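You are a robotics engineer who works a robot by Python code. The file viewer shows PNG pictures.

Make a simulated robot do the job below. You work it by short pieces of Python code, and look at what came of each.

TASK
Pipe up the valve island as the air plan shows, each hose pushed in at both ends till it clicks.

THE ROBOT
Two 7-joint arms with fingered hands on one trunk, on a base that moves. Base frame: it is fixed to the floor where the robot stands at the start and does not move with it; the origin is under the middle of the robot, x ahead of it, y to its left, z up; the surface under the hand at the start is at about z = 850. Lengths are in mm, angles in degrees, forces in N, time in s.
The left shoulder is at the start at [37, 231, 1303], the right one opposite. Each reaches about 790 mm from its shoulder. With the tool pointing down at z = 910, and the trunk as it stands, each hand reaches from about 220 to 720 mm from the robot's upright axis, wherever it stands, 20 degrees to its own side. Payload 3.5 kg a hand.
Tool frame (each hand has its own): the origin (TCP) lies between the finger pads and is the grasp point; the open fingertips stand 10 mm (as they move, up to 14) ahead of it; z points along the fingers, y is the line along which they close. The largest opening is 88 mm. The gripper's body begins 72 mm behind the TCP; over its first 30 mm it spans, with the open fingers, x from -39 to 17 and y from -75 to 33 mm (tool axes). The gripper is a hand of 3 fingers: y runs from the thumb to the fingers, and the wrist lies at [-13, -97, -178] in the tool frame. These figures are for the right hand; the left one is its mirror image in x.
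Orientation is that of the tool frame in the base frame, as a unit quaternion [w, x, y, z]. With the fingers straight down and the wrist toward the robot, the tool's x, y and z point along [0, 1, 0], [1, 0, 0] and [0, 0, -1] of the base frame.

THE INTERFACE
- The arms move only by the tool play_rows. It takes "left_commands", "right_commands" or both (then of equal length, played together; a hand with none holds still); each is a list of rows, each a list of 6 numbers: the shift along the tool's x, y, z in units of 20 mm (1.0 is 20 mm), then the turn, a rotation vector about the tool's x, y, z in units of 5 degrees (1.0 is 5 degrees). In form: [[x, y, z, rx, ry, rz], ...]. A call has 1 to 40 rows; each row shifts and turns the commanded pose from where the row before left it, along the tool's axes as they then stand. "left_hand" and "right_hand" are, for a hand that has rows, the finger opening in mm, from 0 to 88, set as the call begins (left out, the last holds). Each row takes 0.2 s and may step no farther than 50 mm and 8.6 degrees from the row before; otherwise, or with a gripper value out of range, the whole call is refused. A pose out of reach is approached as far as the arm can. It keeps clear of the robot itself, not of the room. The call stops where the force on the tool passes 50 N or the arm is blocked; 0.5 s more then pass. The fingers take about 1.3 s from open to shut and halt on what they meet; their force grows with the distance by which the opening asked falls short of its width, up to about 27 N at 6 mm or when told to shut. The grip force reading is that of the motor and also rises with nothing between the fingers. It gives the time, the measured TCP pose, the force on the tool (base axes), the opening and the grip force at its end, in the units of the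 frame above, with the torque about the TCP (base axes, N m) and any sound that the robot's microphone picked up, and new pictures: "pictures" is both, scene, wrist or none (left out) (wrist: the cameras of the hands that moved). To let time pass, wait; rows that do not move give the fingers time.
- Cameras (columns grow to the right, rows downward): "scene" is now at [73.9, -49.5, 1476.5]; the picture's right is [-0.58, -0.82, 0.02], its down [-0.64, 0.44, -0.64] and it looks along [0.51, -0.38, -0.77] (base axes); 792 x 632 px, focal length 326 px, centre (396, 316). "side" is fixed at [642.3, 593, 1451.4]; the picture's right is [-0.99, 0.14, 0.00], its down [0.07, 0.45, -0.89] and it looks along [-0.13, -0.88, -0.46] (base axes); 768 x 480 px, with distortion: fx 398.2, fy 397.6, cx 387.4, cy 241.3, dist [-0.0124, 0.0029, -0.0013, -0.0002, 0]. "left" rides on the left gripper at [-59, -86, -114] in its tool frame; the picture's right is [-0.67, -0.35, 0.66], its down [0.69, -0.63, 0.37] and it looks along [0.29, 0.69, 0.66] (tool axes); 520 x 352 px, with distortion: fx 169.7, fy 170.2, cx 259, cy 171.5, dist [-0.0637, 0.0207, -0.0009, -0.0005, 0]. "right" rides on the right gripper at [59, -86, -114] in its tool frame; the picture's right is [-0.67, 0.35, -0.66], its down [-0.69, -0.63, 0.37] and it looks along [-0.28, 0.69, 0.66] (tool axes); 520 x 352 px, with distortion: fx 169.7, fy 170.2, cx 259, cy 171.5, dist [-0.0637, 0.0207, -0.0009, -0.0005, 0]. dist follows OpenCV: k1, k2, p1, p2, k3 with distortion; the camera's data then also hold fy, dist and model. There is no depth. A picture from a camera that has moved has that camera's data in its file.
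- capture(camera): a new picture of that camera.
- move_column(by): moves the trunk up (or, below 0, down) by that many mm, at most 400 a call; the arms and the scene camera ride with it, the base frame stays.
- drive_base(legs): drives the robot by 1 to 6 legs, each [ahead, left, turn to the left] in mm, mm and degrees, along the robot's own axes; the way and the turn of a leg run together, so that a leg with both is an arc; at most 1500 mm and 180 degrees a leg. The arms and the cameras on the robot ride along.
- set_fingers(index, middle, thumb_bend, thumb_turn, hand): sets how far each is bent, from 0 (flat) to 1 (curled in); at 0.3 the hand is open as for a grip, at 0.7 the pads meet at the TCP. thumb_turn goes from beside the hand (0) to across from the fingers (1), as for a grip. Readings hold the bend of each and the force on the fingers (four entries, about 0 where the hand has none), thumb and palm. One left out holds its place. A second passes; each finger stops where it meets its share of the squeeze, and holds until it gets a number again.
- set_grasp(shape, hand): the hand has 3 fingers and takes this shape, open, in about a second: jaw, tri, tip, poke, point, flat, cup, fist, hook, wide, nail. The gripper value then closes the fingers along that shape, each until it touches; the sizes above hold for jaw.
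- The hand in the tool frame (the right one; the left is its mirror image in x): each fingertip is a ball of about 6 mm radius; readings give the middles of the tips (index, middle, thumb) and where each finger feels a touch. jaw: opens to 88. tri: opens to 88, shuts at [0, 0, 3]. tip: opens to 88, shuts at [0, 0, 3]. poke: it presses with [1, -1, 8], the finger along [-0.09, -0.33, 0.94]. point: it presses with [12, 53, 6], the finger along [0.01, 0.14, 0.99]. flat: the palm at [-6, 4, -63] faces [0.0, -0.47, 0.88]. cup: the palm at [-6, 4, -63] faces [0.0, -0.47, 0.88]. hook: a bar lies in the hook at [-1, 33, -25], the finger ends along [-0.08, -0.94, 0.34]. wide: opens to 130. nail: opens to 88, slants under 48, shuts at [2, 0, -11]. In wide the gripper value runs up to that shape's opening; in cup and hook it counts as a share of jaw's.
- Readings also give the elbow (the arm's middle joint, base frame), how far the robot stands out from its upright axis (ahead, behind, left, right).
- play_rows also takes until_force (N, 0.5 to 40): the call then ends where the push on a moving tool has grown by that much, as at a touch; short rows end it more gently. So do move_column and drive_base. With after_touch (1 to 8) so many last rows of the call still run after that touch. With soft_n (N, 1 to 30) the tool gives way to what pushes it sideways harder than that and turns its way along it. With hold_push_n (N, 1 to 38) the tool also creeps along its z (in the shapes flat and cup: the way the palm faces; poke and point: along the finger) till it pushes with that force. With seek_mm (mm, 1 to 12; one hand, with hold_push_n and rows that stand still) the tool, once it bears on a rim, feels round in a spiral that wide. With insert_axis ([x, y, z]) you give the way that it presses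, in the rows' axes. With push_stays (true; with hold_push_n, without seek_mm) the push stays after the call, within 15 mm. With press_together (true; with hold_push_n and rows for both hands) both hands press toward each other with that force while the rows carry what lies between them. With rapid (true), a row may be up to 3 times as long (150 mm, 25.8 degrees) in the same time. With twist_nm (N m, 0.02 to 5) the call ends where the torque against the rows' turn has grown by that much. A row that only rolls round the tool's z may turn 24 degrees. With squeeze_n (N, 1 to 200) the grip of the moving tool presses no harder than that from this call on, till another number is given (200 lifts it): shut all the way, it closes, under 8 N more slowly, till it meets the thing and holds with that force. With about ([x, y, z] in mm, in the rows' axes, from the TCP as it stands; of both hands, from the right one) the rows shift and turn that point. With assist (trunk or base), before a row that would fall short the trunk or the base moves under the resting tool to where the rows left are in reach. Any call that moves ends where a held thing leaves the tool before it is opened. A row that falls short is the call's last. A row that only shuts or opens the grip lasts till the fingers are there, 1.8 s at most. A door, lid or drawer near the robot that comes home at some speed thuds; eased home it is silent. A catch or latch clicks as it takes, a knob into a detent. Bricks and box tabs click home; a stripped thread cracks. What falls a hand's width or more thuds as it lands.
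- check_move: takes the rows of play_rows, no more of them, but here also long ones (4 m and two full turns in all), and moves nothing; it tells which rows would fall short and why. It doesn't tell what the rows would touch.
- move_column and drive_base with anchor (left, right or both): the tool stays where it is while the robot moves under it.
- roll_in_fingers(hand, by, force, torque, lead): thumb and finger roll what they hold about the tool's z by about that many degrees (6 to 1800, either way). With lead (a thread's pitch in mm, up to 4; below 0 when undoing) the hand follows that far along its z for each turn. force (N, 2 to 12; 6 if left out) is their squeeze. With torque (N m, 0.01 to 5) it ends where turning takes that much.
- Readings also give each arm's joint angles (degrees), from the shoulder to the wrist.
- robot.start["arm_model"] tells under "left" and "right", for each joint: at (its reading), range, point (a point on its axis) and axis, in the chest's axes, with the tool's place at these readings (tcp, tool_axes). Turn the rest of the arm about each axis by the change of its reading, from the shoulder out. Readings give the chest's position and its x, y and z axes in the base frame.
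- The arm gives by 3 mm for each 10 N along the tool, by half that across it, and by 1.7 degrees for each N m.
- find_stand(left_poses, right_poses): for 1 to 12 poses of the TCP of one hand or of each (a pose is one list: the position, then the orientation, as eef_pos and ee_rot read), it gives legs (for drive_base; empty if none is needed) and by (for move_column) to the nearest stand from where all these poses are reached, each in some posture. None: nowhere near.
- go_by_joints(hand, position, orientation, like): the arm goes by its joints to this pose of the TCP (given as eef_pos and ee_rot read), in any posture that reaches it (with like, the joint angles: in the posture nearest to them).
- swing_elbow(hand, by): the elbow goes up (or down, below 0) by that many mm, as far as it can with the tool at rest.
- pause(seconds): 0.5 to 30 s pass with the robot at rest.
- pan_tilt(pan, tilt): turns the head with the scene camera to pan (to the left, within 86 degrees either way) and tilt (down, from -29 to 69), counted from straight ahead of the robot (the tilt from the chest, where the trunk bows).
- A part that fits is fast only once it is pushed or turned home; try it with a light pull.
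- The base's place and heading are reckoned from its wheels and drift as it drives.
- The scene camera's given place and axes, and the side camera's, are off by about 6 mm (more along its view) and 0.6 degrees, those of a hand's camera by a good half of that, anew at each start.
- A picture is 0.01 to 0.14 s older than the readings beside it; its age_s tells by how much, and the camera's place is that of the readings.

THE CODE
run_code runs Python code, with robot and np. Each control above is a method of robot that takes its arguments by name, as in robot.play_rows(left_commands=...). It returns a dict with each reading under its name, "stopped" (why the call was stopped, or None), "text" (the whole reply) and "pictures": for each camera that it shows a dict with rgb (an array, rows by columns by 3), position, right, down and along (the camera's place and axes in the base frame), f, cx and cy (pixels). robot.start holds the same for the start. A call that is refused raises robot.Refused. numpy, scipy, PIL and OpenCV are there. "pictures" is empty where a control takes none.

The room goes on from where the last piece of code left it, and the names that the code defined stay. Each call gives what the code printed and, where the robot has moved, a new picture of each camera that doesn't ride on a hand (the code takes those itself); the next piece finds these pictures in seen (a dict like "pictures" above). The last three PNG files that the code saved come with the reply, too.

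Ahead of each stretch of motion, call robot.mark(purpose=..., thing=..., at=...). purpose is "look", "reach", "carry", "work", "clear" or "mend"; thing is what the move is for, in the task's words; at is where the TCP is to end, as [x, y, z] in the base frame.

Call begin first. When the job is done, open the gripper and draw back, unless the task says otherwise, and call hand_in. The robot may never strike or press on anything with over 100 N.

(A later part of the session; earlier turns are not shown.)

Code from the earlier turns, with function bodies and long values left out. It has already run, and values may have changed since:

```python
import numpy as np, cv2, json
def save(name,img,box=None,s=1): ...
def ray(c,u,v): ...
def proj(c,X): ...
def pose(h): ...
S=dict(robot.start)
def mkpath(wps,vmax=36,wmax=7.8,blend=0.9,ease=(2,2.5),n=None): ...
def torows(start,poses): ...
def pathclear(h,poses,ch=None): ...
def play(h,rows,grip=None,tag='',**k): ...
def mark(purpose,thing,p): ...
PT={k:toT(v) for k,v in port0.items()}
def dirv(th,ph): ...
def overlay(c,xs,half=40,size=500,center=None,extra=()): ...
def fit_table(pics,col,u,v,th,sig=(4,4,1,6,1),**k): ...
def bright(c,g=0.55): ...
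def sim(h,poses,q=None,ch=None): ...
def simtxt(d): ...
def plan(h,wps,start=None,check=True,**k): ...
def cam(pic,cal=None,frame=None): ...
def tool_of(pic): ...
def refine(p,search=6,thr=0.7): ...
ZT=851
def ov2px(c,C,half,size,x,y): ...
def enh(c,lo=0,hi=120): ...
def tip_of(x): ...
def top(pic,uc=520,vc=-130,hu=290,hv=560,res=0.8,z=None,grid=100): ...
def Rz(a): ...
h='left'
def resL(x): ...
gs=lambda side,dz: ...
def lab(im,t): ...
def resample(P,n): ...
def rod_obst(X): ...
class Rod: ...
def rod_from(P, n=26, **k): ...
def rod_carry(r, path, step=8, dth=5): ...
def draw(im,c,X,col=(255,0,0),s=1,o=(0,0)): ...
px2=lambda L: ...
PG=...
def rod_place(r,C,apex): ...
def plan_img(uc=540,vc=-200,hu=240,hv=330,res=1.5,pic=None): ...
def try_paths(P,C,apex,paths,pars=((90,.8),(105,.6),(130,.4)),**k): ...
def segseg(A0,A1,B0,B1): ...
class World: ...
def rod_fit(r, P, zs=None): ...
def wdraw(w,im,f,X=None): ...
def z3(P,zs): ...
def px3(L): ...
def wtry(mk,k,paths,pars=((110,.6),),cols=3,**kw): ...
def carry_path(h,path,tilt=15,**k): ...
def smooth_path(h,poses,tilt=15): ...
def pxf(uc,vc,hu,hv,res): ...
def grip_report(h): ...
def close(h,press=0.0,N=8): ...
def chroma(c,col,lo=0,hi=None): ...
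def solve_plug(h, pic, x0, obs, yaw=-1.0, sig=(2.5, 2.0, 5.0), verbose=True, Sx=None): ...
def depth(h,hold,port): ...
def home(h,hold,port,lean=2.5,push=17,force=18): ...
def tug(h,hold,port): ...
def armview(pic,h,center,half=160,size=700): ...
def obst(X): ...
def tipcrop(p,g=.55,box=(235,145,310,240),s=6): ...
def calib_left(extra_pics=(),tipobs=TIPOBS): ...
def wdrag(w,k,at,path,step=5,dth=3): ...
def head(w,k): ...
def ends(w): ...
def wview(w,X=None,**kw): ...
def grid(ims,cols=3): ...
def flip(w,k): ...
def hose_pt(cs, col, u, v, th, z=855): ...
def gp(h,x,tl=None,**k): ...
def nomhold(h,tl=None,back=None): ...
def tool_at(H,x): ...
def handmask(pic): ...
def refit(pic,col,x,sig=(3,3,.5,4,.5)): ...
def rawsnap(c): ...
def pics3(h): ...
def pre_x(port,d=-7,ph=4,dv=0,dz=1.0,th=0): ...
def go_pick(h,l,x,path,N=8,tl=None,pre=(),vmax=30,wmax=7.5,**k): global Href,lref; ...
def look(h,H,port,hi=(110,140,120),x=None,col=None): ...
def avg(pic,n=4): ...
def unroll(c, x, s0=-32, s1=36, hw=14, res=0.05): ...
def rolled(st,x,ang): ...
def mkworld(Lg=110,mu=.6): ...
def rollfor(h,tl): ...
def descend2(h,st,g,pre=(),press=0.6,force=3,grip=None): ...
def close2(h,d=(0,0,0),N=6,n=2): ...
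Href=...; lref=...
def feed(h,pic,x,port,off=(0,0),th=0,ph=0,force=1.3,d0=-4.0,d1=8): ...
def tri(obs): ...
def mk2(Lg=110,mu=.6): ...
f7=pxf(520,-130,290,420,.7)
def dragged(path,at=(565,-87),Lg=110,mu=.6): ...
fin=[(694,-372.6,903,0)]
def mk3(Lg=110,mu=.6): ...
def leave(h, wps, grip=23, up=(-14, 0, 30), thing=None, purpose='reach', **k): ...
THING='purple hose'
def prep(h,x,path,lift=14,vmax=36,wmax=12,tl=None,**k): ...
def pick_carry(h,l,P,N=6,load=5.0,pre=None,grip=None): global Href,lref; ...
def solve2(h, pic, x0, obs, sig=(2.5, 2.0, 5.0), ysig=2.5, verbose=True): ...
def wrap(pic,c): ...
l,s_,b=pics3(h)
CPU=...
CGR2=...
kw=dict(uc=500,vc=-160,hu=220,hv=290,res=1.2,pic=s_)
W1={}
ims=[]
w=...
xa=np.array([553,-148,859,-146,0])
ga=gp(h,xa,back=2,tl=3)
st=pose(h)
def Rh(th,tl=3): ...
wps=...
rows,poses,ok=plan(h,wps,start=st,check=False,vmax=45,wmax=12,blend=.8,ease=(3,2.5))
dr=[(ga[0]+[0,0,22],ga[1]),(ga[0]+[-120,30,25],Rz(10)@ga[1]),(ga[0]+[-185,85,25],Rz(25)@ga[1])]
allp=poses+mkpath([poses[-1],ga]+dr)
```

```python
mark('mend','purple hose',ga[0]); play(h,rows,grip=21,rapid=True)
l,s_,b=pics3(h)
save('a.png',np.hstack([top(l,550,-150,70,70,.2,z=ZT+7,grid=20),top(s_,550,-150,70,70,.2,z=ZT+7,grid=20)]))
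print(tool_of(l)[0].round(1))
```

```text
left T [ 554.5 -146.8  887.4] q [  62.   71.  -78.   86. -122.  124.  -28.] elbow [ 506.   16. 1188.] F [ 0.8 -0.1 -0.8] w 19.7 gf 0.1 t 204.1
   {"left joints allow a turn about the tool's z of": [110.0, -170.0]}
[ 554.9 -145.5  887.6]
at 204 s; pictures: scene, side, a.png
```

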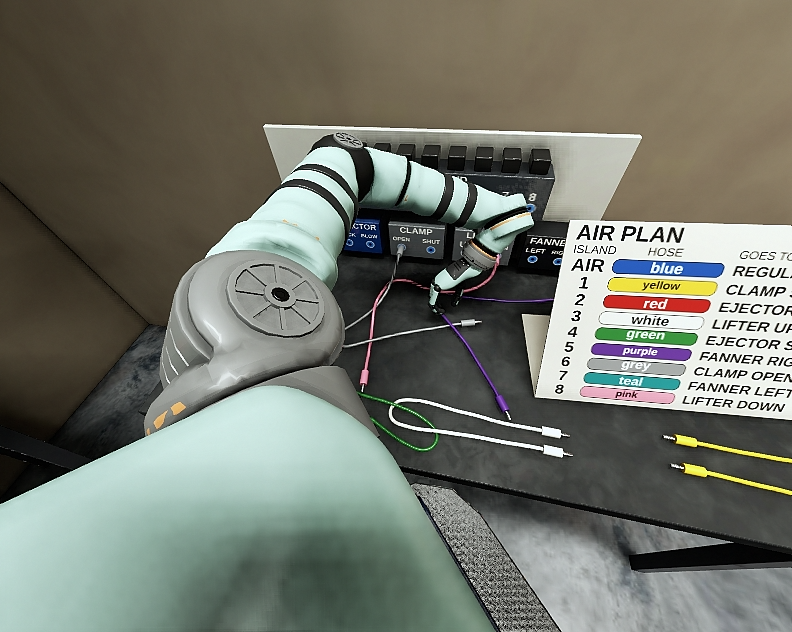

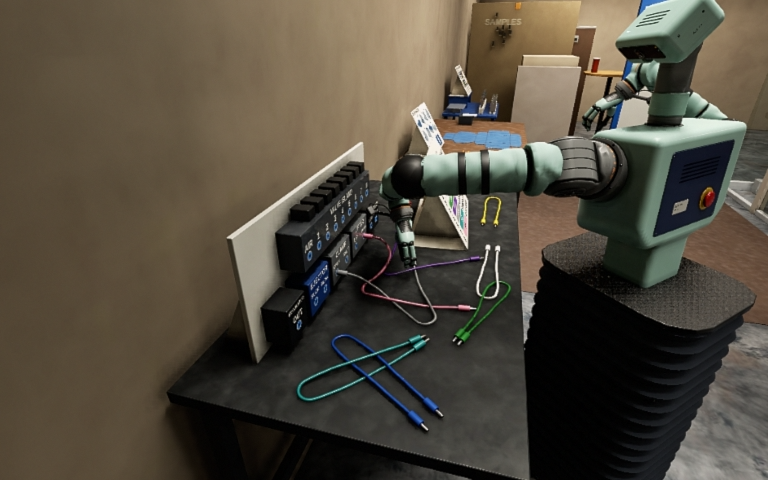

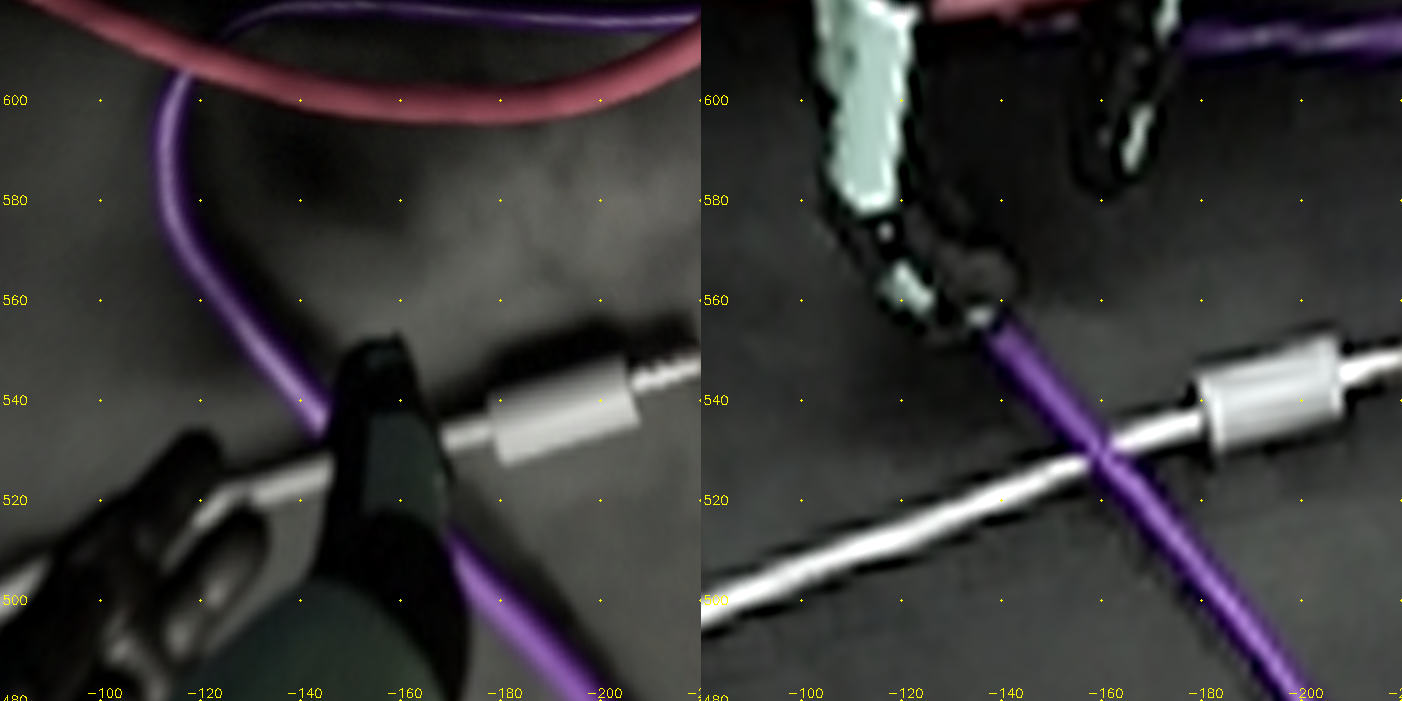

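```python
xa=np.array([556,-133.5,859,-141,0]); ga=gp(h,xa,back=2,tl=3,dz=2.5); st=tool_of(l)
ps=mkpath([st,(ga[0]+[0,0,16],ga[1]),ga],vmax=14,wmax=4,ease=(1.5,2)); play(h,torows(st,ps),until_force=3) if False else play(h,torows(st,ps)); grip_report(h)
st=pose(h); dr=[(st[0]+[-4,1,20],st[1]),(st[0]+[-120,22,24],Rz(10)@st[1]),(st[0]+[-172,62,22],Rz(22)@st[1])]
rows,poses,ok=plan(h,dr,start=st,check=False,vmax=24,wmax=6,blend=.8)
r=play(h,[[0]*6]*3,grip=0,squeeze_n=4); grip_report(h)
if ok and S['left_finger forces'][4]>1:
    mark('carry','purple hose',dr[-1][0]); play(h,rows); grip_report(h)
l,s_,b=pics3(h)
save('b.png',top(s_,520,-130,290,420,0.7)); save('a.png',bright(cam(l),.7)['rgb'],s=2)
```

```text
left T [ 556.7 -132.6  864.1] q [  57.   71.  -76.   83. -120.  120.  -25.] elbow [ 503.   25. 1174.] F [-1.5 -0.4 -0.3] w 19.7 gf 0.1 t 205.1
   {"left joints allow a turn about the tool's z of": [110.0, -150.0]}
  F [0.0, 0.0, 0.0] tips [[-4.6, 16.4, 3.1], [8.6, 16.1, 2.9], [0.6, -16.8, 2.5]] touch-tip [None, None, None]
11 rows;  | err 0.000 arm 60(row 0) hand 19 self 155 limit 17 q4min 84 q6min 95 dq 6 end [30, 89, -57, 126, -104, 96, 26] (19, 'island', 9)
left T [ 556.6 -132.4  864.5] q [  57.   71.  -76.   83. -120.  120.  -25.] elbow [ 503.   25. 1174.] F [-0.5 -0.4 -0.2] w 0.0 gf 4.6 t 206.6
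   {'left_mean force': [-0.19, 0.25, 0.07], 'right_mean force': [-0.1, -0.02, 0.15], "left joints allow a turn about the tool's z of": [110.0, -150.0]}
  F [0.1, 0.0, 0.0] tips [[-4.7, 5.8, 5.3], [8.5, 4.9, 4.4], [0.1, -8.8, 3.7]] touch-tip [None, None, None]
at 207 s; pictures: scene, side, b.png, a.png
```

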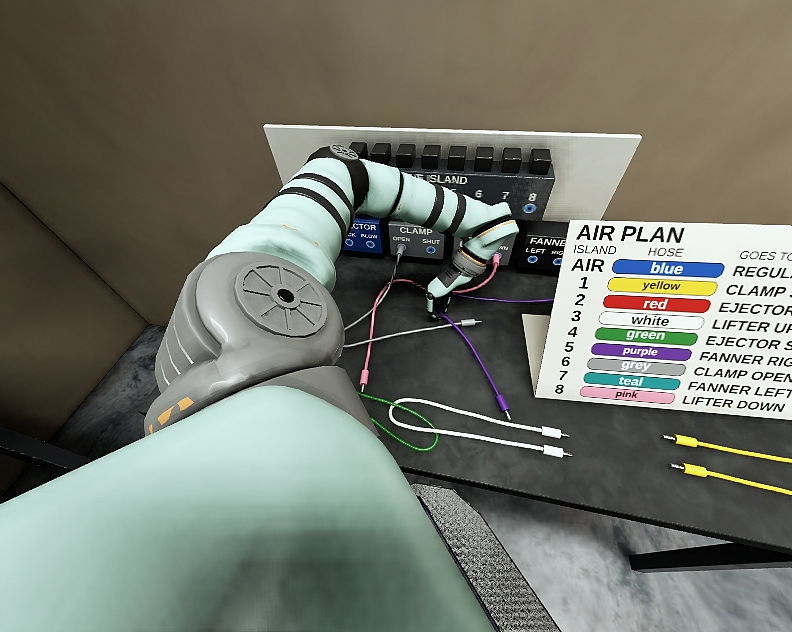

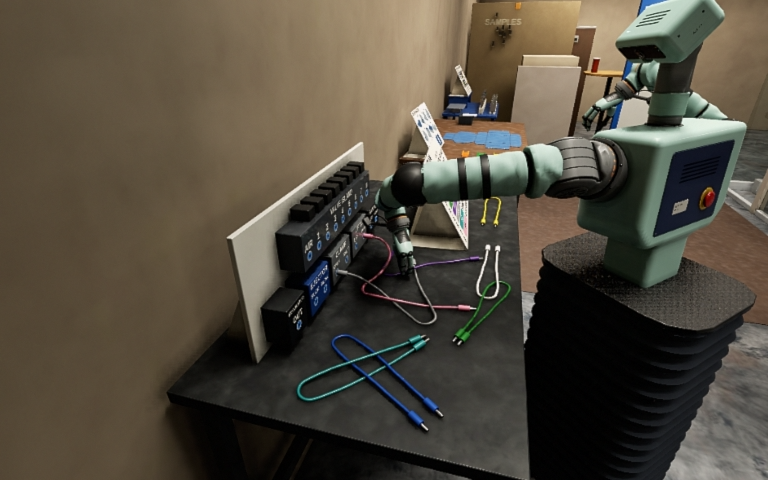

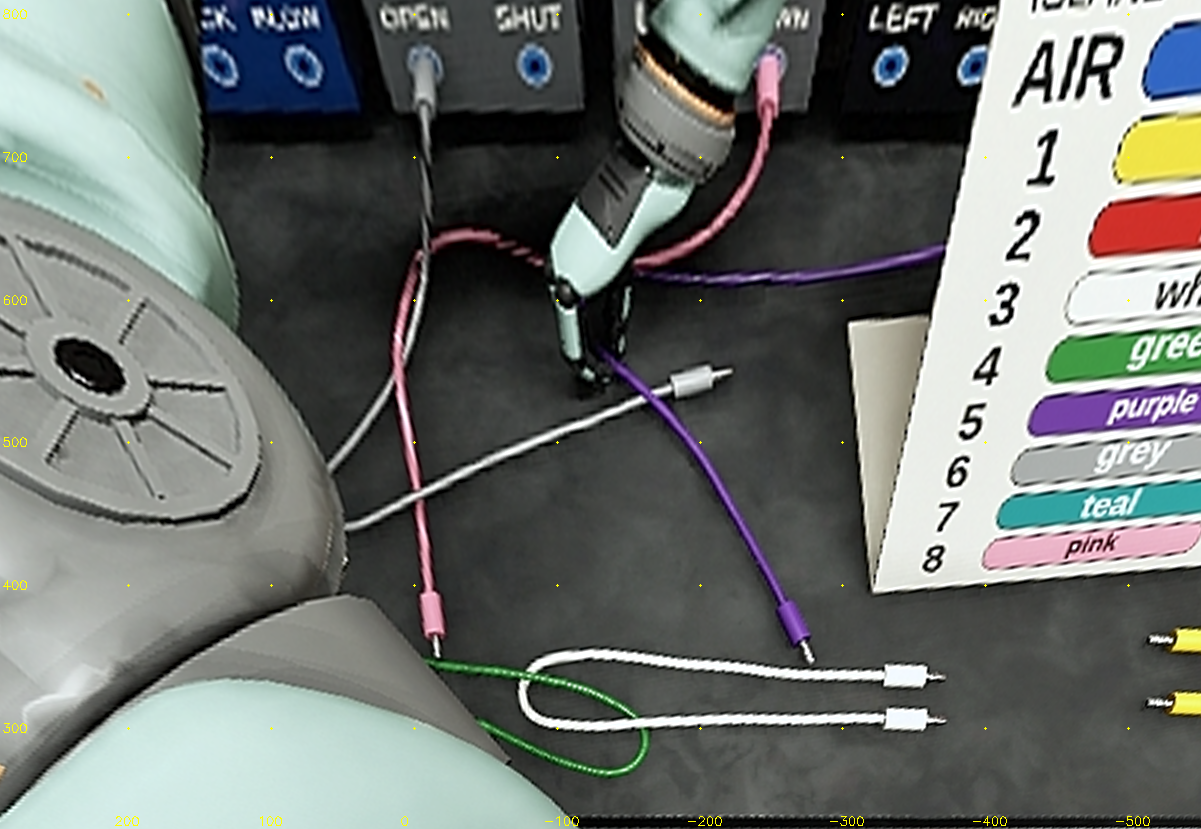

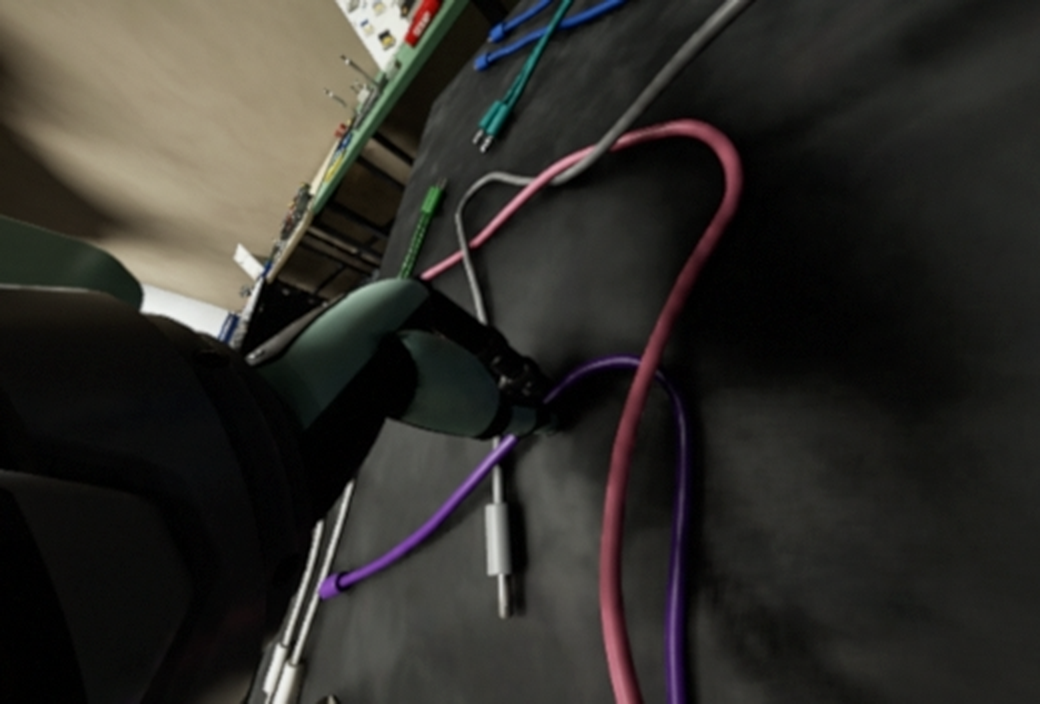

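```python
mark('carry','purple hose',dr[-1][0]); play(h,rows); grip_report(h)
l,s_,b=pics3(h)
save('b.png',top(s_,520,-130,290,420,0.7)); save('a.png',bright(cam(l),.7)['rgb'],s=2)
```

```text
left T [385.3 -69.8 884.6] q [  28.   88.  -54.  126. -105.   96.   26.] elbow [ 466.  137. 1198.] F [-0.1 -0.2  0.7] w 0.0 gf 4.1 t 209.1
   {"left joints allow a turn about the tool's z of": [80.0, -90.0]}
  F [0.0, 0.0, 0.0] tips [[-5.6, 6.5, 5.4], [8.5, 4.9, 4.4], [0.0, -8.3, 3.8]] touch-tip [None, None, None]
at 210 s; pictures: scene, side, b.png, a.png
```

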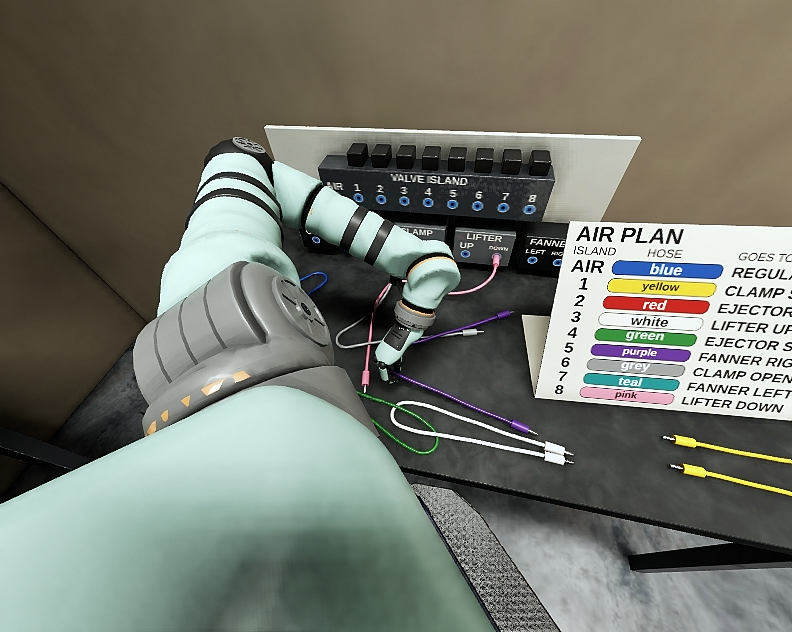

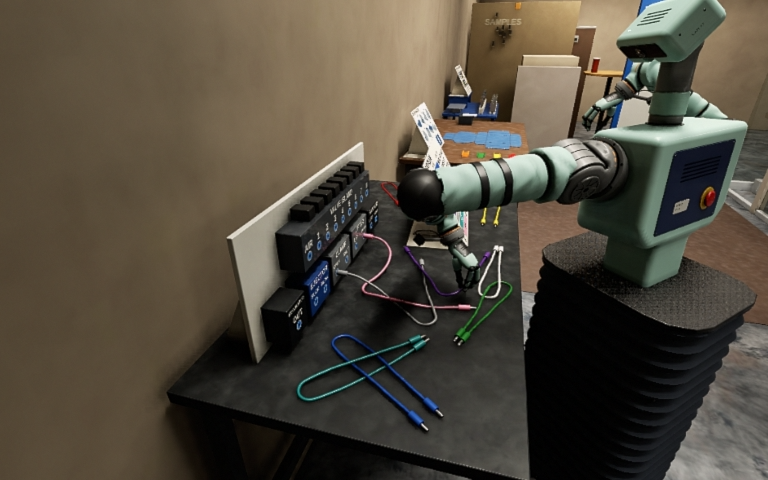

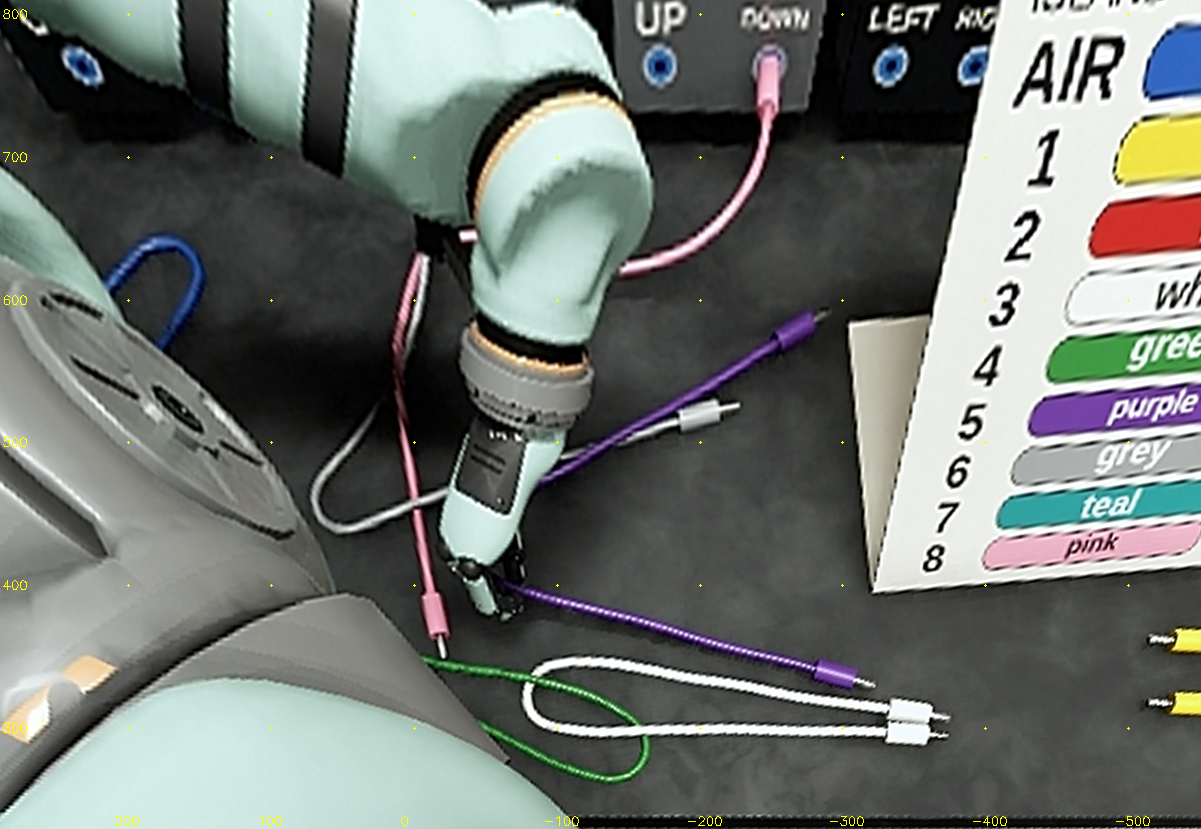

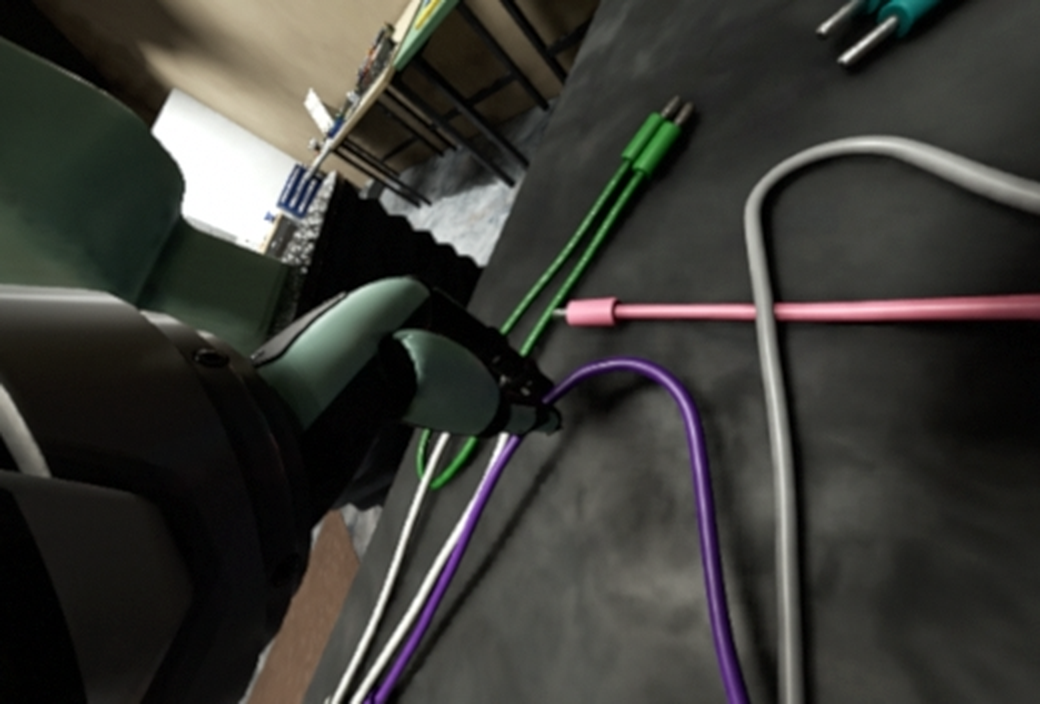

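```python
st=pose(h); en=(st[0]+[-8,24,-12],Rz(16)@st[1])
rows,poses,ok=plan(h,[(st[0]+[-10,18,-2],Rz(11)@st[1]),en],start=st,check=False,vmax=14,wmax=5)
if ok: play(h,rows)
l,s_,b=pics3(h); xp=fit_table([s_],'purple',566,-240,-58,sig=(8,8,1,8,1)); print(np.round(xp,1))
save('b.png',top(s_,480,-130,230,330,0.7))
```

```text
6 rows;  | err 0.000 arm 176(row 5) hand 33 self 154 limit 16 q4min 126 q6min 80 dq 4 end [17, 94, -51, 127, -95, 80, 36] (33, 'table', 6)
left T [376.1 -46.8 871.7] q [ 16.  95. -51. 127. -94.  80.  35.] elbow [ 448.  162. 1221.] F [-0.8  0.2  1.5] w 0.0 gf 3.8 t 213.1
   {"left joints allow a turn about the tool's z of": [80.0, -70.0]}
[ 562.3 -236.5  858.1  -58.1    0.     7.    26. ]
at 213 s; pictures: scene, side, b.png
```

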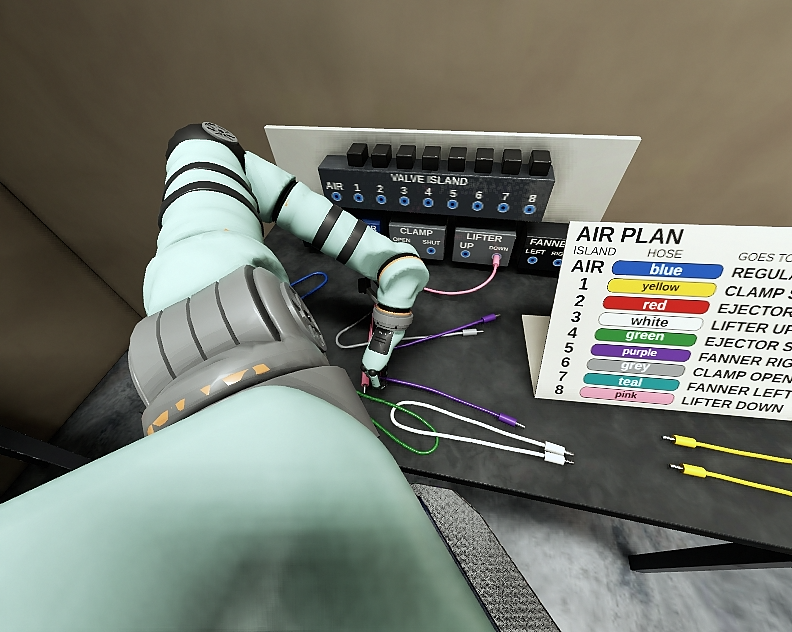

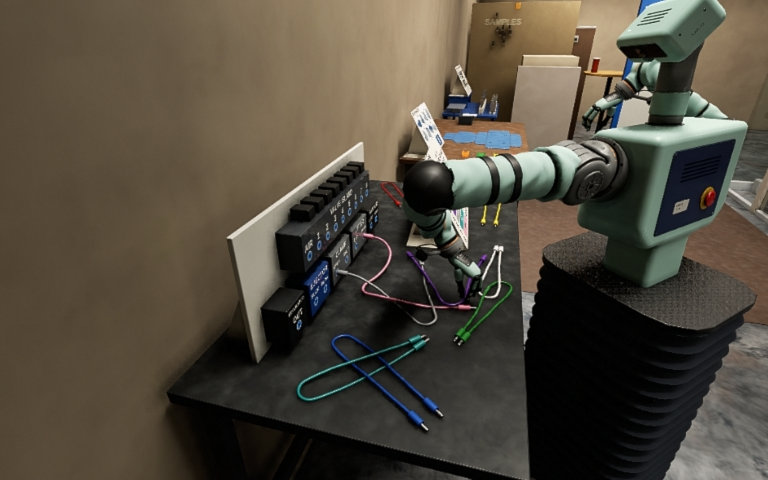

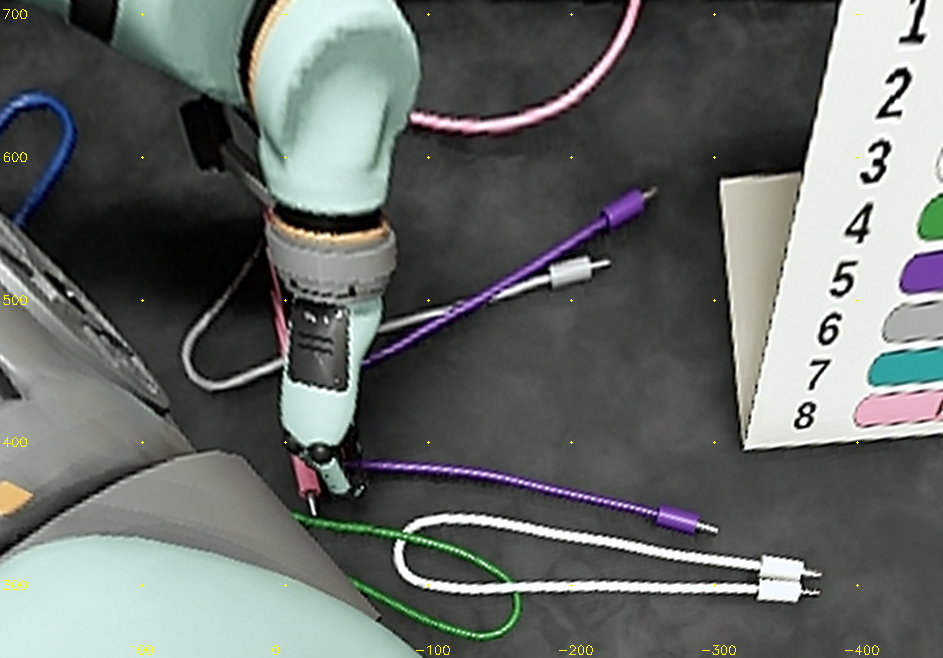

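```python
g=gp(h,np.r_[xp[:2],858,xp[3],0],tl=3)
rows,poses,ok=leave(h,[(np.array([480,-150,915.]),Rh(-78)),(g[0]+[0,0,24],g[1])],up=(6,-6,32),vmax=40)
if ok:
    mark('reach',THING,g[0]); play(h,rows,grip=23)
    l,s_,b=pics3(h)
    xp2=fit_table([s_,l],'purple',xp[0],xp[1],xp[3],skip=handmask(l)); print(np.round(xp2,1))
    save('a.png',np.hstack([overlay(enh(cam(l),0,110),[xp2],40,600),overlay(enh(cam(s_),0,140),[xp2],45,600)]))
```

```text
10 rows;  | err 0.000 arm 37(row 9) hand 17 self 156 limit 17 q4min 79 q6min 80 dq 8 end [41, 68, -47, 79, -91, 89, 58] (18, 'island', 0)
left T [ 557.8 -231.6  885.7] q [ 41.  68. -47.  80. -91.  89.  58.] elbow [ 490.   52. 1134.] F [-0.3  0.1 -0.3] w 23.5 gf 0.1 t 216.4
   {"left joints allow a turn about the tool's z of": [210.0, -90.0]}
[ 559.7 -234.2  859.5  -47.6   -0.2    7.    26. ]
at 216 s; pictures: scene, side, a.png
```

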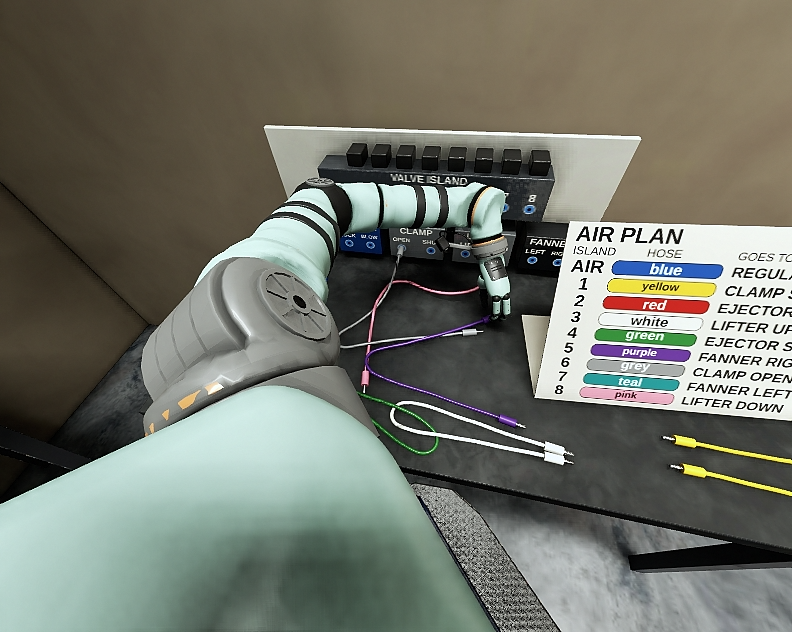

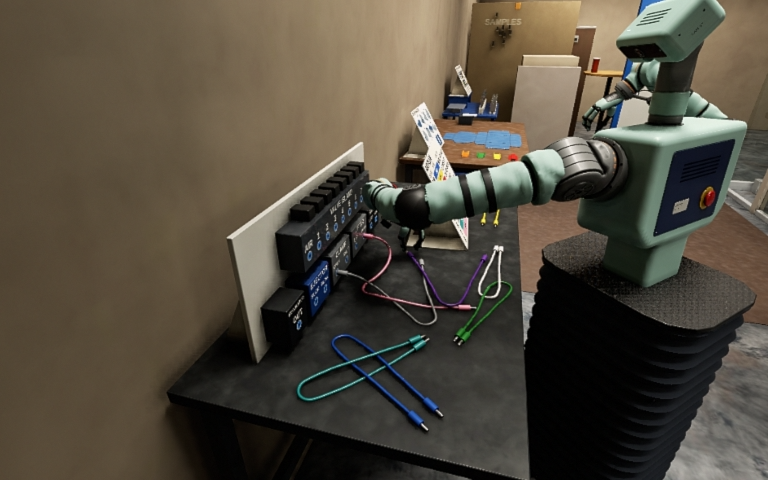

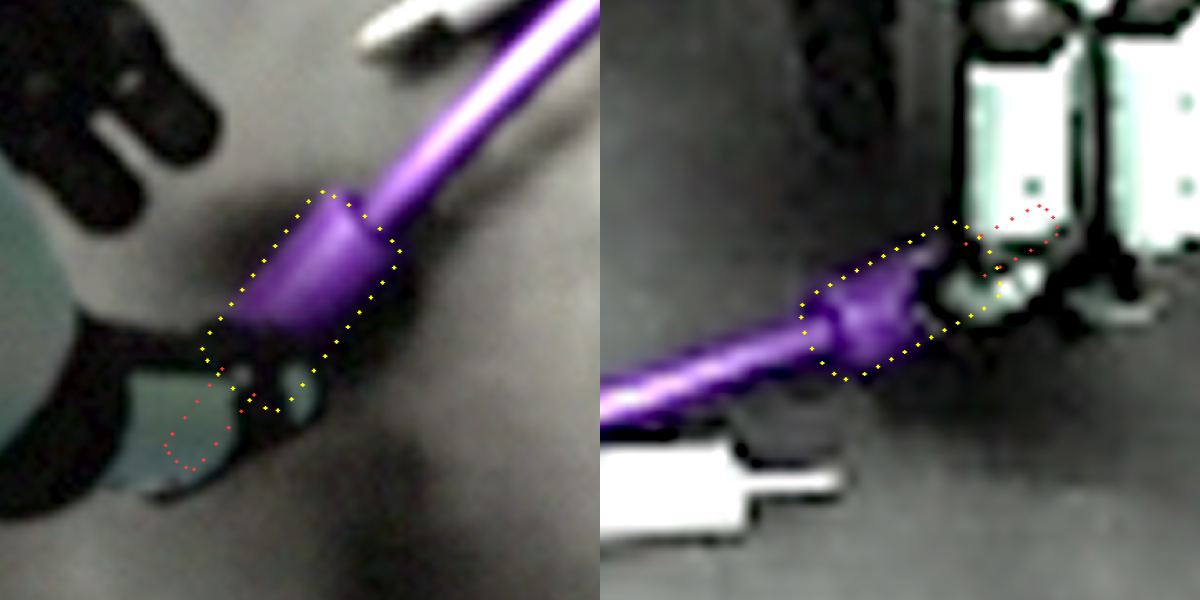

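```python
cl,cs=cam(l),cam(s_)
rear=tri([(cl,ov2px(cl,xp2[:3],40,600,371,224)),(cs,ov2px(cs,xp2[:3],45,600,232,325))]); print(rear.round(1))
# a point on the hose 35 mm behind
from scipy.optimize import least_squares
def line_from(cands,rear):
    ns=[]
    for c,p in cands:
        r1=rear-c['position']; r2=ray(c,*p); n=np.cross(r1,r2); ns.append(n/np.linalg.norm(n))
    a=np.cross(ns[0],ns[1]); a/=np.linalg.norm(a); return a,ns
a,ns=line_from([(cl,ov2px(cl,xp2[:3],40,600,480,113)),(cs,ov2px(cs,xp2[:3],45,600,110,368))],rear); a*=np.sign(a[0]); print(np.degrees(np.arctan2(a[1],a[0])),np.degrees(np.arcsin(a[2])))
xq=np.r_[rear+13*dirv(-57,-3),-57,-3]
save('a.png',np.hstack([overlay(enh(cl,0,110),[xq],40,600),overlay(enh(cs,0,140),[xq],45,600)])); print(xq.round(1))
```

```text
[ 551.8 -223.4  860.3]
-57.37230564523009 -0.5477379846232079
[ 558.8 -234.3  859.6  -57.    -3. ]
at 216 s; pictures: a.png
```

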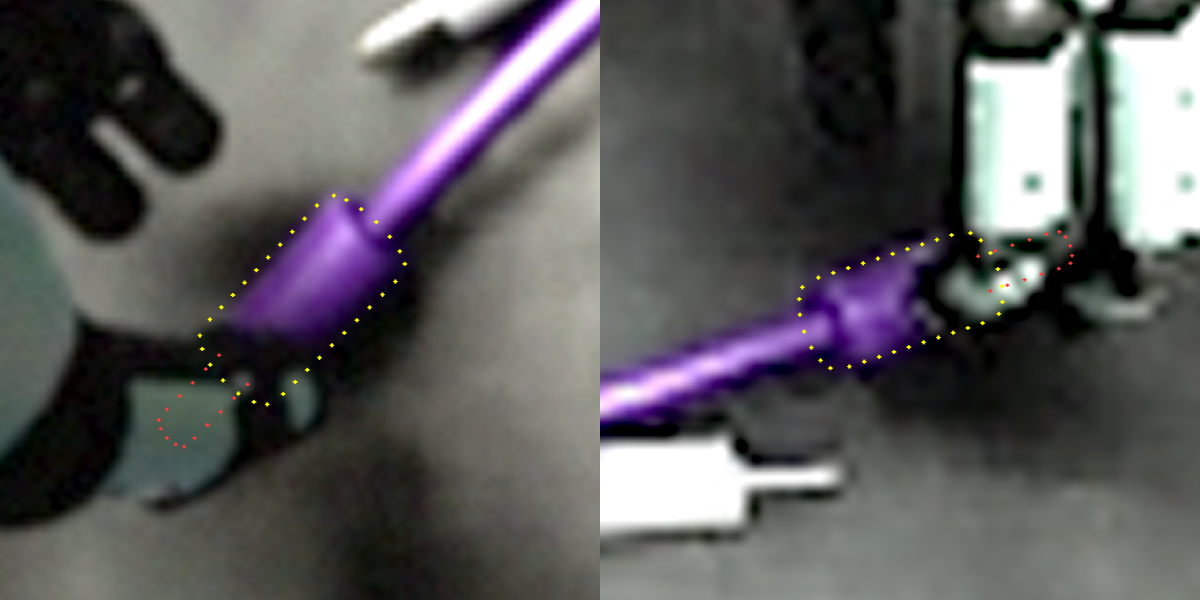

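```python
def close2(h,d=(0,0,0),N=6,n=2):
    global lref
    R=pose(h)[1]; r=play(h,[[float(v) for v in R.T@np.array(d,float)/20]+[0,0,0]]+[[0]*6]*n,grip=0,squeeze_n=N,pictures='wrist'); f=S[h+'_finger forces']; grip_report(h); tp=np.array(S[h+'_fingertips']); lref=wrap(r['pictures'][h],h)
    return 18<(0.64*tp[0,1]+.36*tp[1,1]-tp[2,1])<26 and f[4]>0.8
def pick_carry(h,l,P,N=6,load=6.5,pre=None,grip=None):
    global Href,lw
    g=P['g']; st=tool_of(l); mark('reach',THING,g[0])
    pre=pre or [g[0]+[0,0,min(9,st[0][2]-g[0][2])]]
    descend2(h,st,g,pre=pre,press=1.5,grip=grip); grip_report(h); p=pose(h)[0]; Fz=S[h+'_ft_force'][2]; print('  off',(p-g[0]).round(1))
    if p[2]>g[0][2]+1.2: print('stopped high'); return False
    if not close2(h,(0,0,-float(np.clip((load-Fz)/3,0,2.0))),N): print('bad grip'); return False
    Href=P['H']; mark('carry',THING,P['poses'][-1][0])
    r=play(h,P['rows'],rapid=True,pictures='wrist'); grip_report(h); lw=wrap(r['pictures'][h],h); return True
def got():
    # the wrist picture of the last move and the free pictures that came behind it
    l=lw; s_=wrap(seen['scene'],'scene'); b=wrap(seen['side'],'side'); refine(l); refine(s_); return l,s_,b
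P=prep(h,xq,[(595,-288,898,-27,2),(640,-352,905,-2,5),pre_x('RIGHT',d=-6,th=3,ph=7,dv=.5,dz=-1)],tl=3.5,dth=-2,roll=-0.6)
if P['ok']: pick_carry(h,l,P,6,6.8)
```

```text
9 rows;  | err 0.000 arm 36(row 8) hand 16 self 249 limit 37 q4min 66 q6min 55 dq 15 end [51, 53, -44, 67, -117, 55, 134] (17, 'island', 0)
left T [ 555.2 -230.8  860.3] q [ 40.  66. -48.  77. -90.  87.  54.] elbow [ 486.   46. 1122.] F [-0.1 -1.2  5.1] w 21.7 gf 0.1 t 219.6
   {'left_touch': [None, None, [-3.0, -21.1, 9.7]], "left joints allow a turn about the tool's z of": [210.0, -90.0], 'a touch in row 10; it went on from row 13': ''}
  F [0.0, 0.0, 4.7] tips [[-4.8, 17.9, 2.9], [9.3, 17.9, 3.0], [-0.2, -17.8, 3.1]] touch-tip [None, None, [-2.8, -3.3, 6.6]]
  off [-0.2 -0.5 -0.9]
left T [ 555.9 -231.1  860.2] q [ 40.  66. -48.  77. -90.  87.  54.] elbow [ 486.   46. 1122.] F [2.3 1.4 5.9] w 7.4 gf 5.9 t 220.9
   {'left_mean force': [2.18, 0.48, 5.59], 'left_touch': [[-4.8, 7.5, 3.2], [8.9, 5.6, 3.9], [-1.0, -10.9, 6.2]], 'right_mean force': [-0.04, -0.21, -0.01], "left joints allow a turn about the tool's z of": [210.0, -90.0]}
  F [3.4, 2.4, 11.4] tips [[-5.1, 11.1, 2.5], [9.3, 9.6, 3.8], [-0.3, -12.4, 3.4]] touch-tip [[0.3, -3.6, 0.7], [-0.4, -4.0, 0.1], [-0.7, 1.5, 2.8]]
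left T [ 669.2 -375.7  900.9] q [  51.   53.  -44.   66. -116.   55.  134.] elbow [ 492.  -32. 1112.] F [ 0.4 -0.2 -0.6] w 8.0 gf 5.5 t 223.2
   {'left_touch': [[-4.6, 6.2, 3.0], [8.7, 6.8, 3.3], [0.1, -8.0, 3.1]], "left joints allow a turn about the tool's z of": [40.0, -20.0]}
  F [3.5, 3.5, 6.9] tips [[-5.2, 10.2, 2.6], [8.7, 11.7, 3.7], [1.7, -12.2, 3.5]] touch-tip [[0.6, -4.0, 0.4], [0.0, -4.9, -0.4], [-1.6, 4.2, -0.4]]
at 223 s; pictures: scene, side
```

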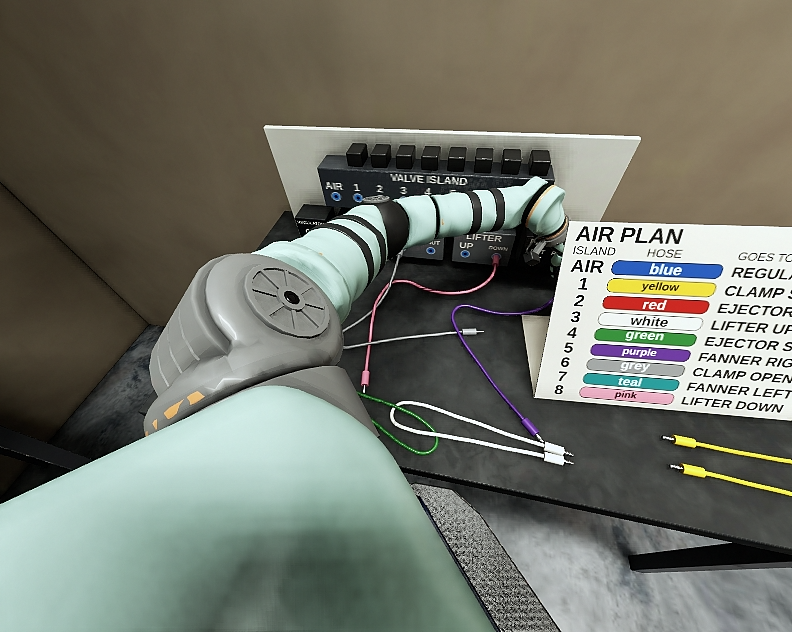

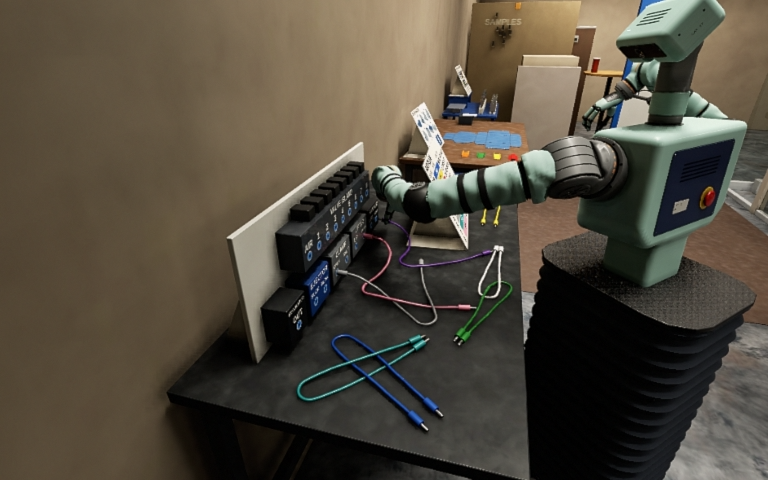

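```python
l,s_,b=got(); x0=look(h,P['H'],'RIGHT')
```

```text
nominal [ 674.7 -375.2  898.8    3.1    6.8] tip [-5.3 -1.1 -0.7]
at 223 s; pictures: a.png, b.png
```

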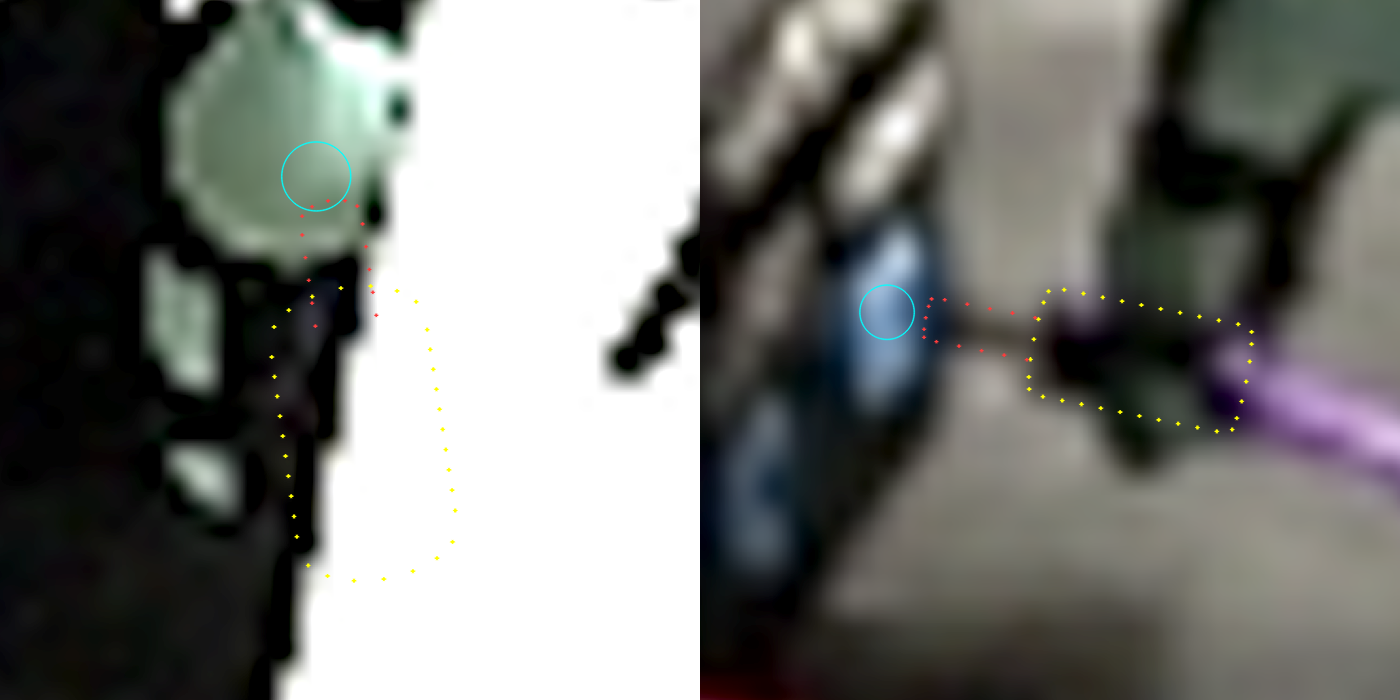

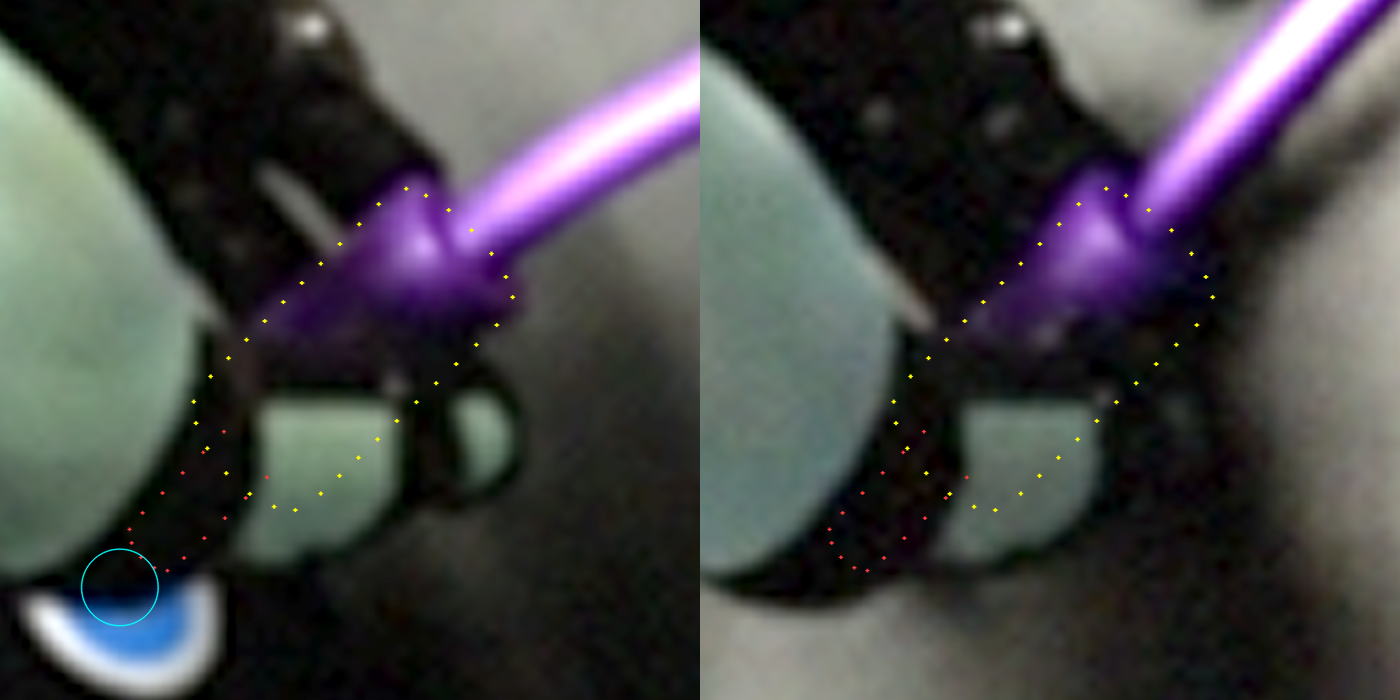

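```python
cl,cs,cb=cam(l),cam(s_),cam(b); C=x0[:3]+[12,0,0]
bias=ov2px(cb,C,45,700,188,317)-proj(cb,PT['RIGHT'])[0]; print(bias)
obs=[('pt',cl,-13,ov2px(cl,x0[:3],30,700,462,243),.6),('ln',cb,ov2px(cb,C,45,700,290,331)-bias,.8)]
xs=solve2(h,l,x0,obs,sig=(2,1.5,4),ysig=2.5); print((tip_of(xs)-PT['RIGHT']).round(1))
im1,n=unroll(enh(cl,0,80),xs,s0=-40,s1=30,res=.06); im2,n=unroll(chroma(cl) if 0 else enh(cl,0,35),xs,s0=-40,s1=30,res=.06); im3,n=unroll(enh(cb,30,150),xs,s0=-40,s1=30,res=.06)
save('b.png',np.vstack([im1,im2,im3]))
```

```text
[0.1 0.2]
x [ 673.  -375.3  898.9   -2.     5.2] d [-1.7 -0.1  0.1 -5.1 -1.7] tip sd [0.8 1.5 1.2] res [-0.8  0.2 -0.4 -0.4  0.4  0.1  0.5 -0.1]
[-6.9 -3.7 -1.4]
at 223 s; pictures: b.png
```

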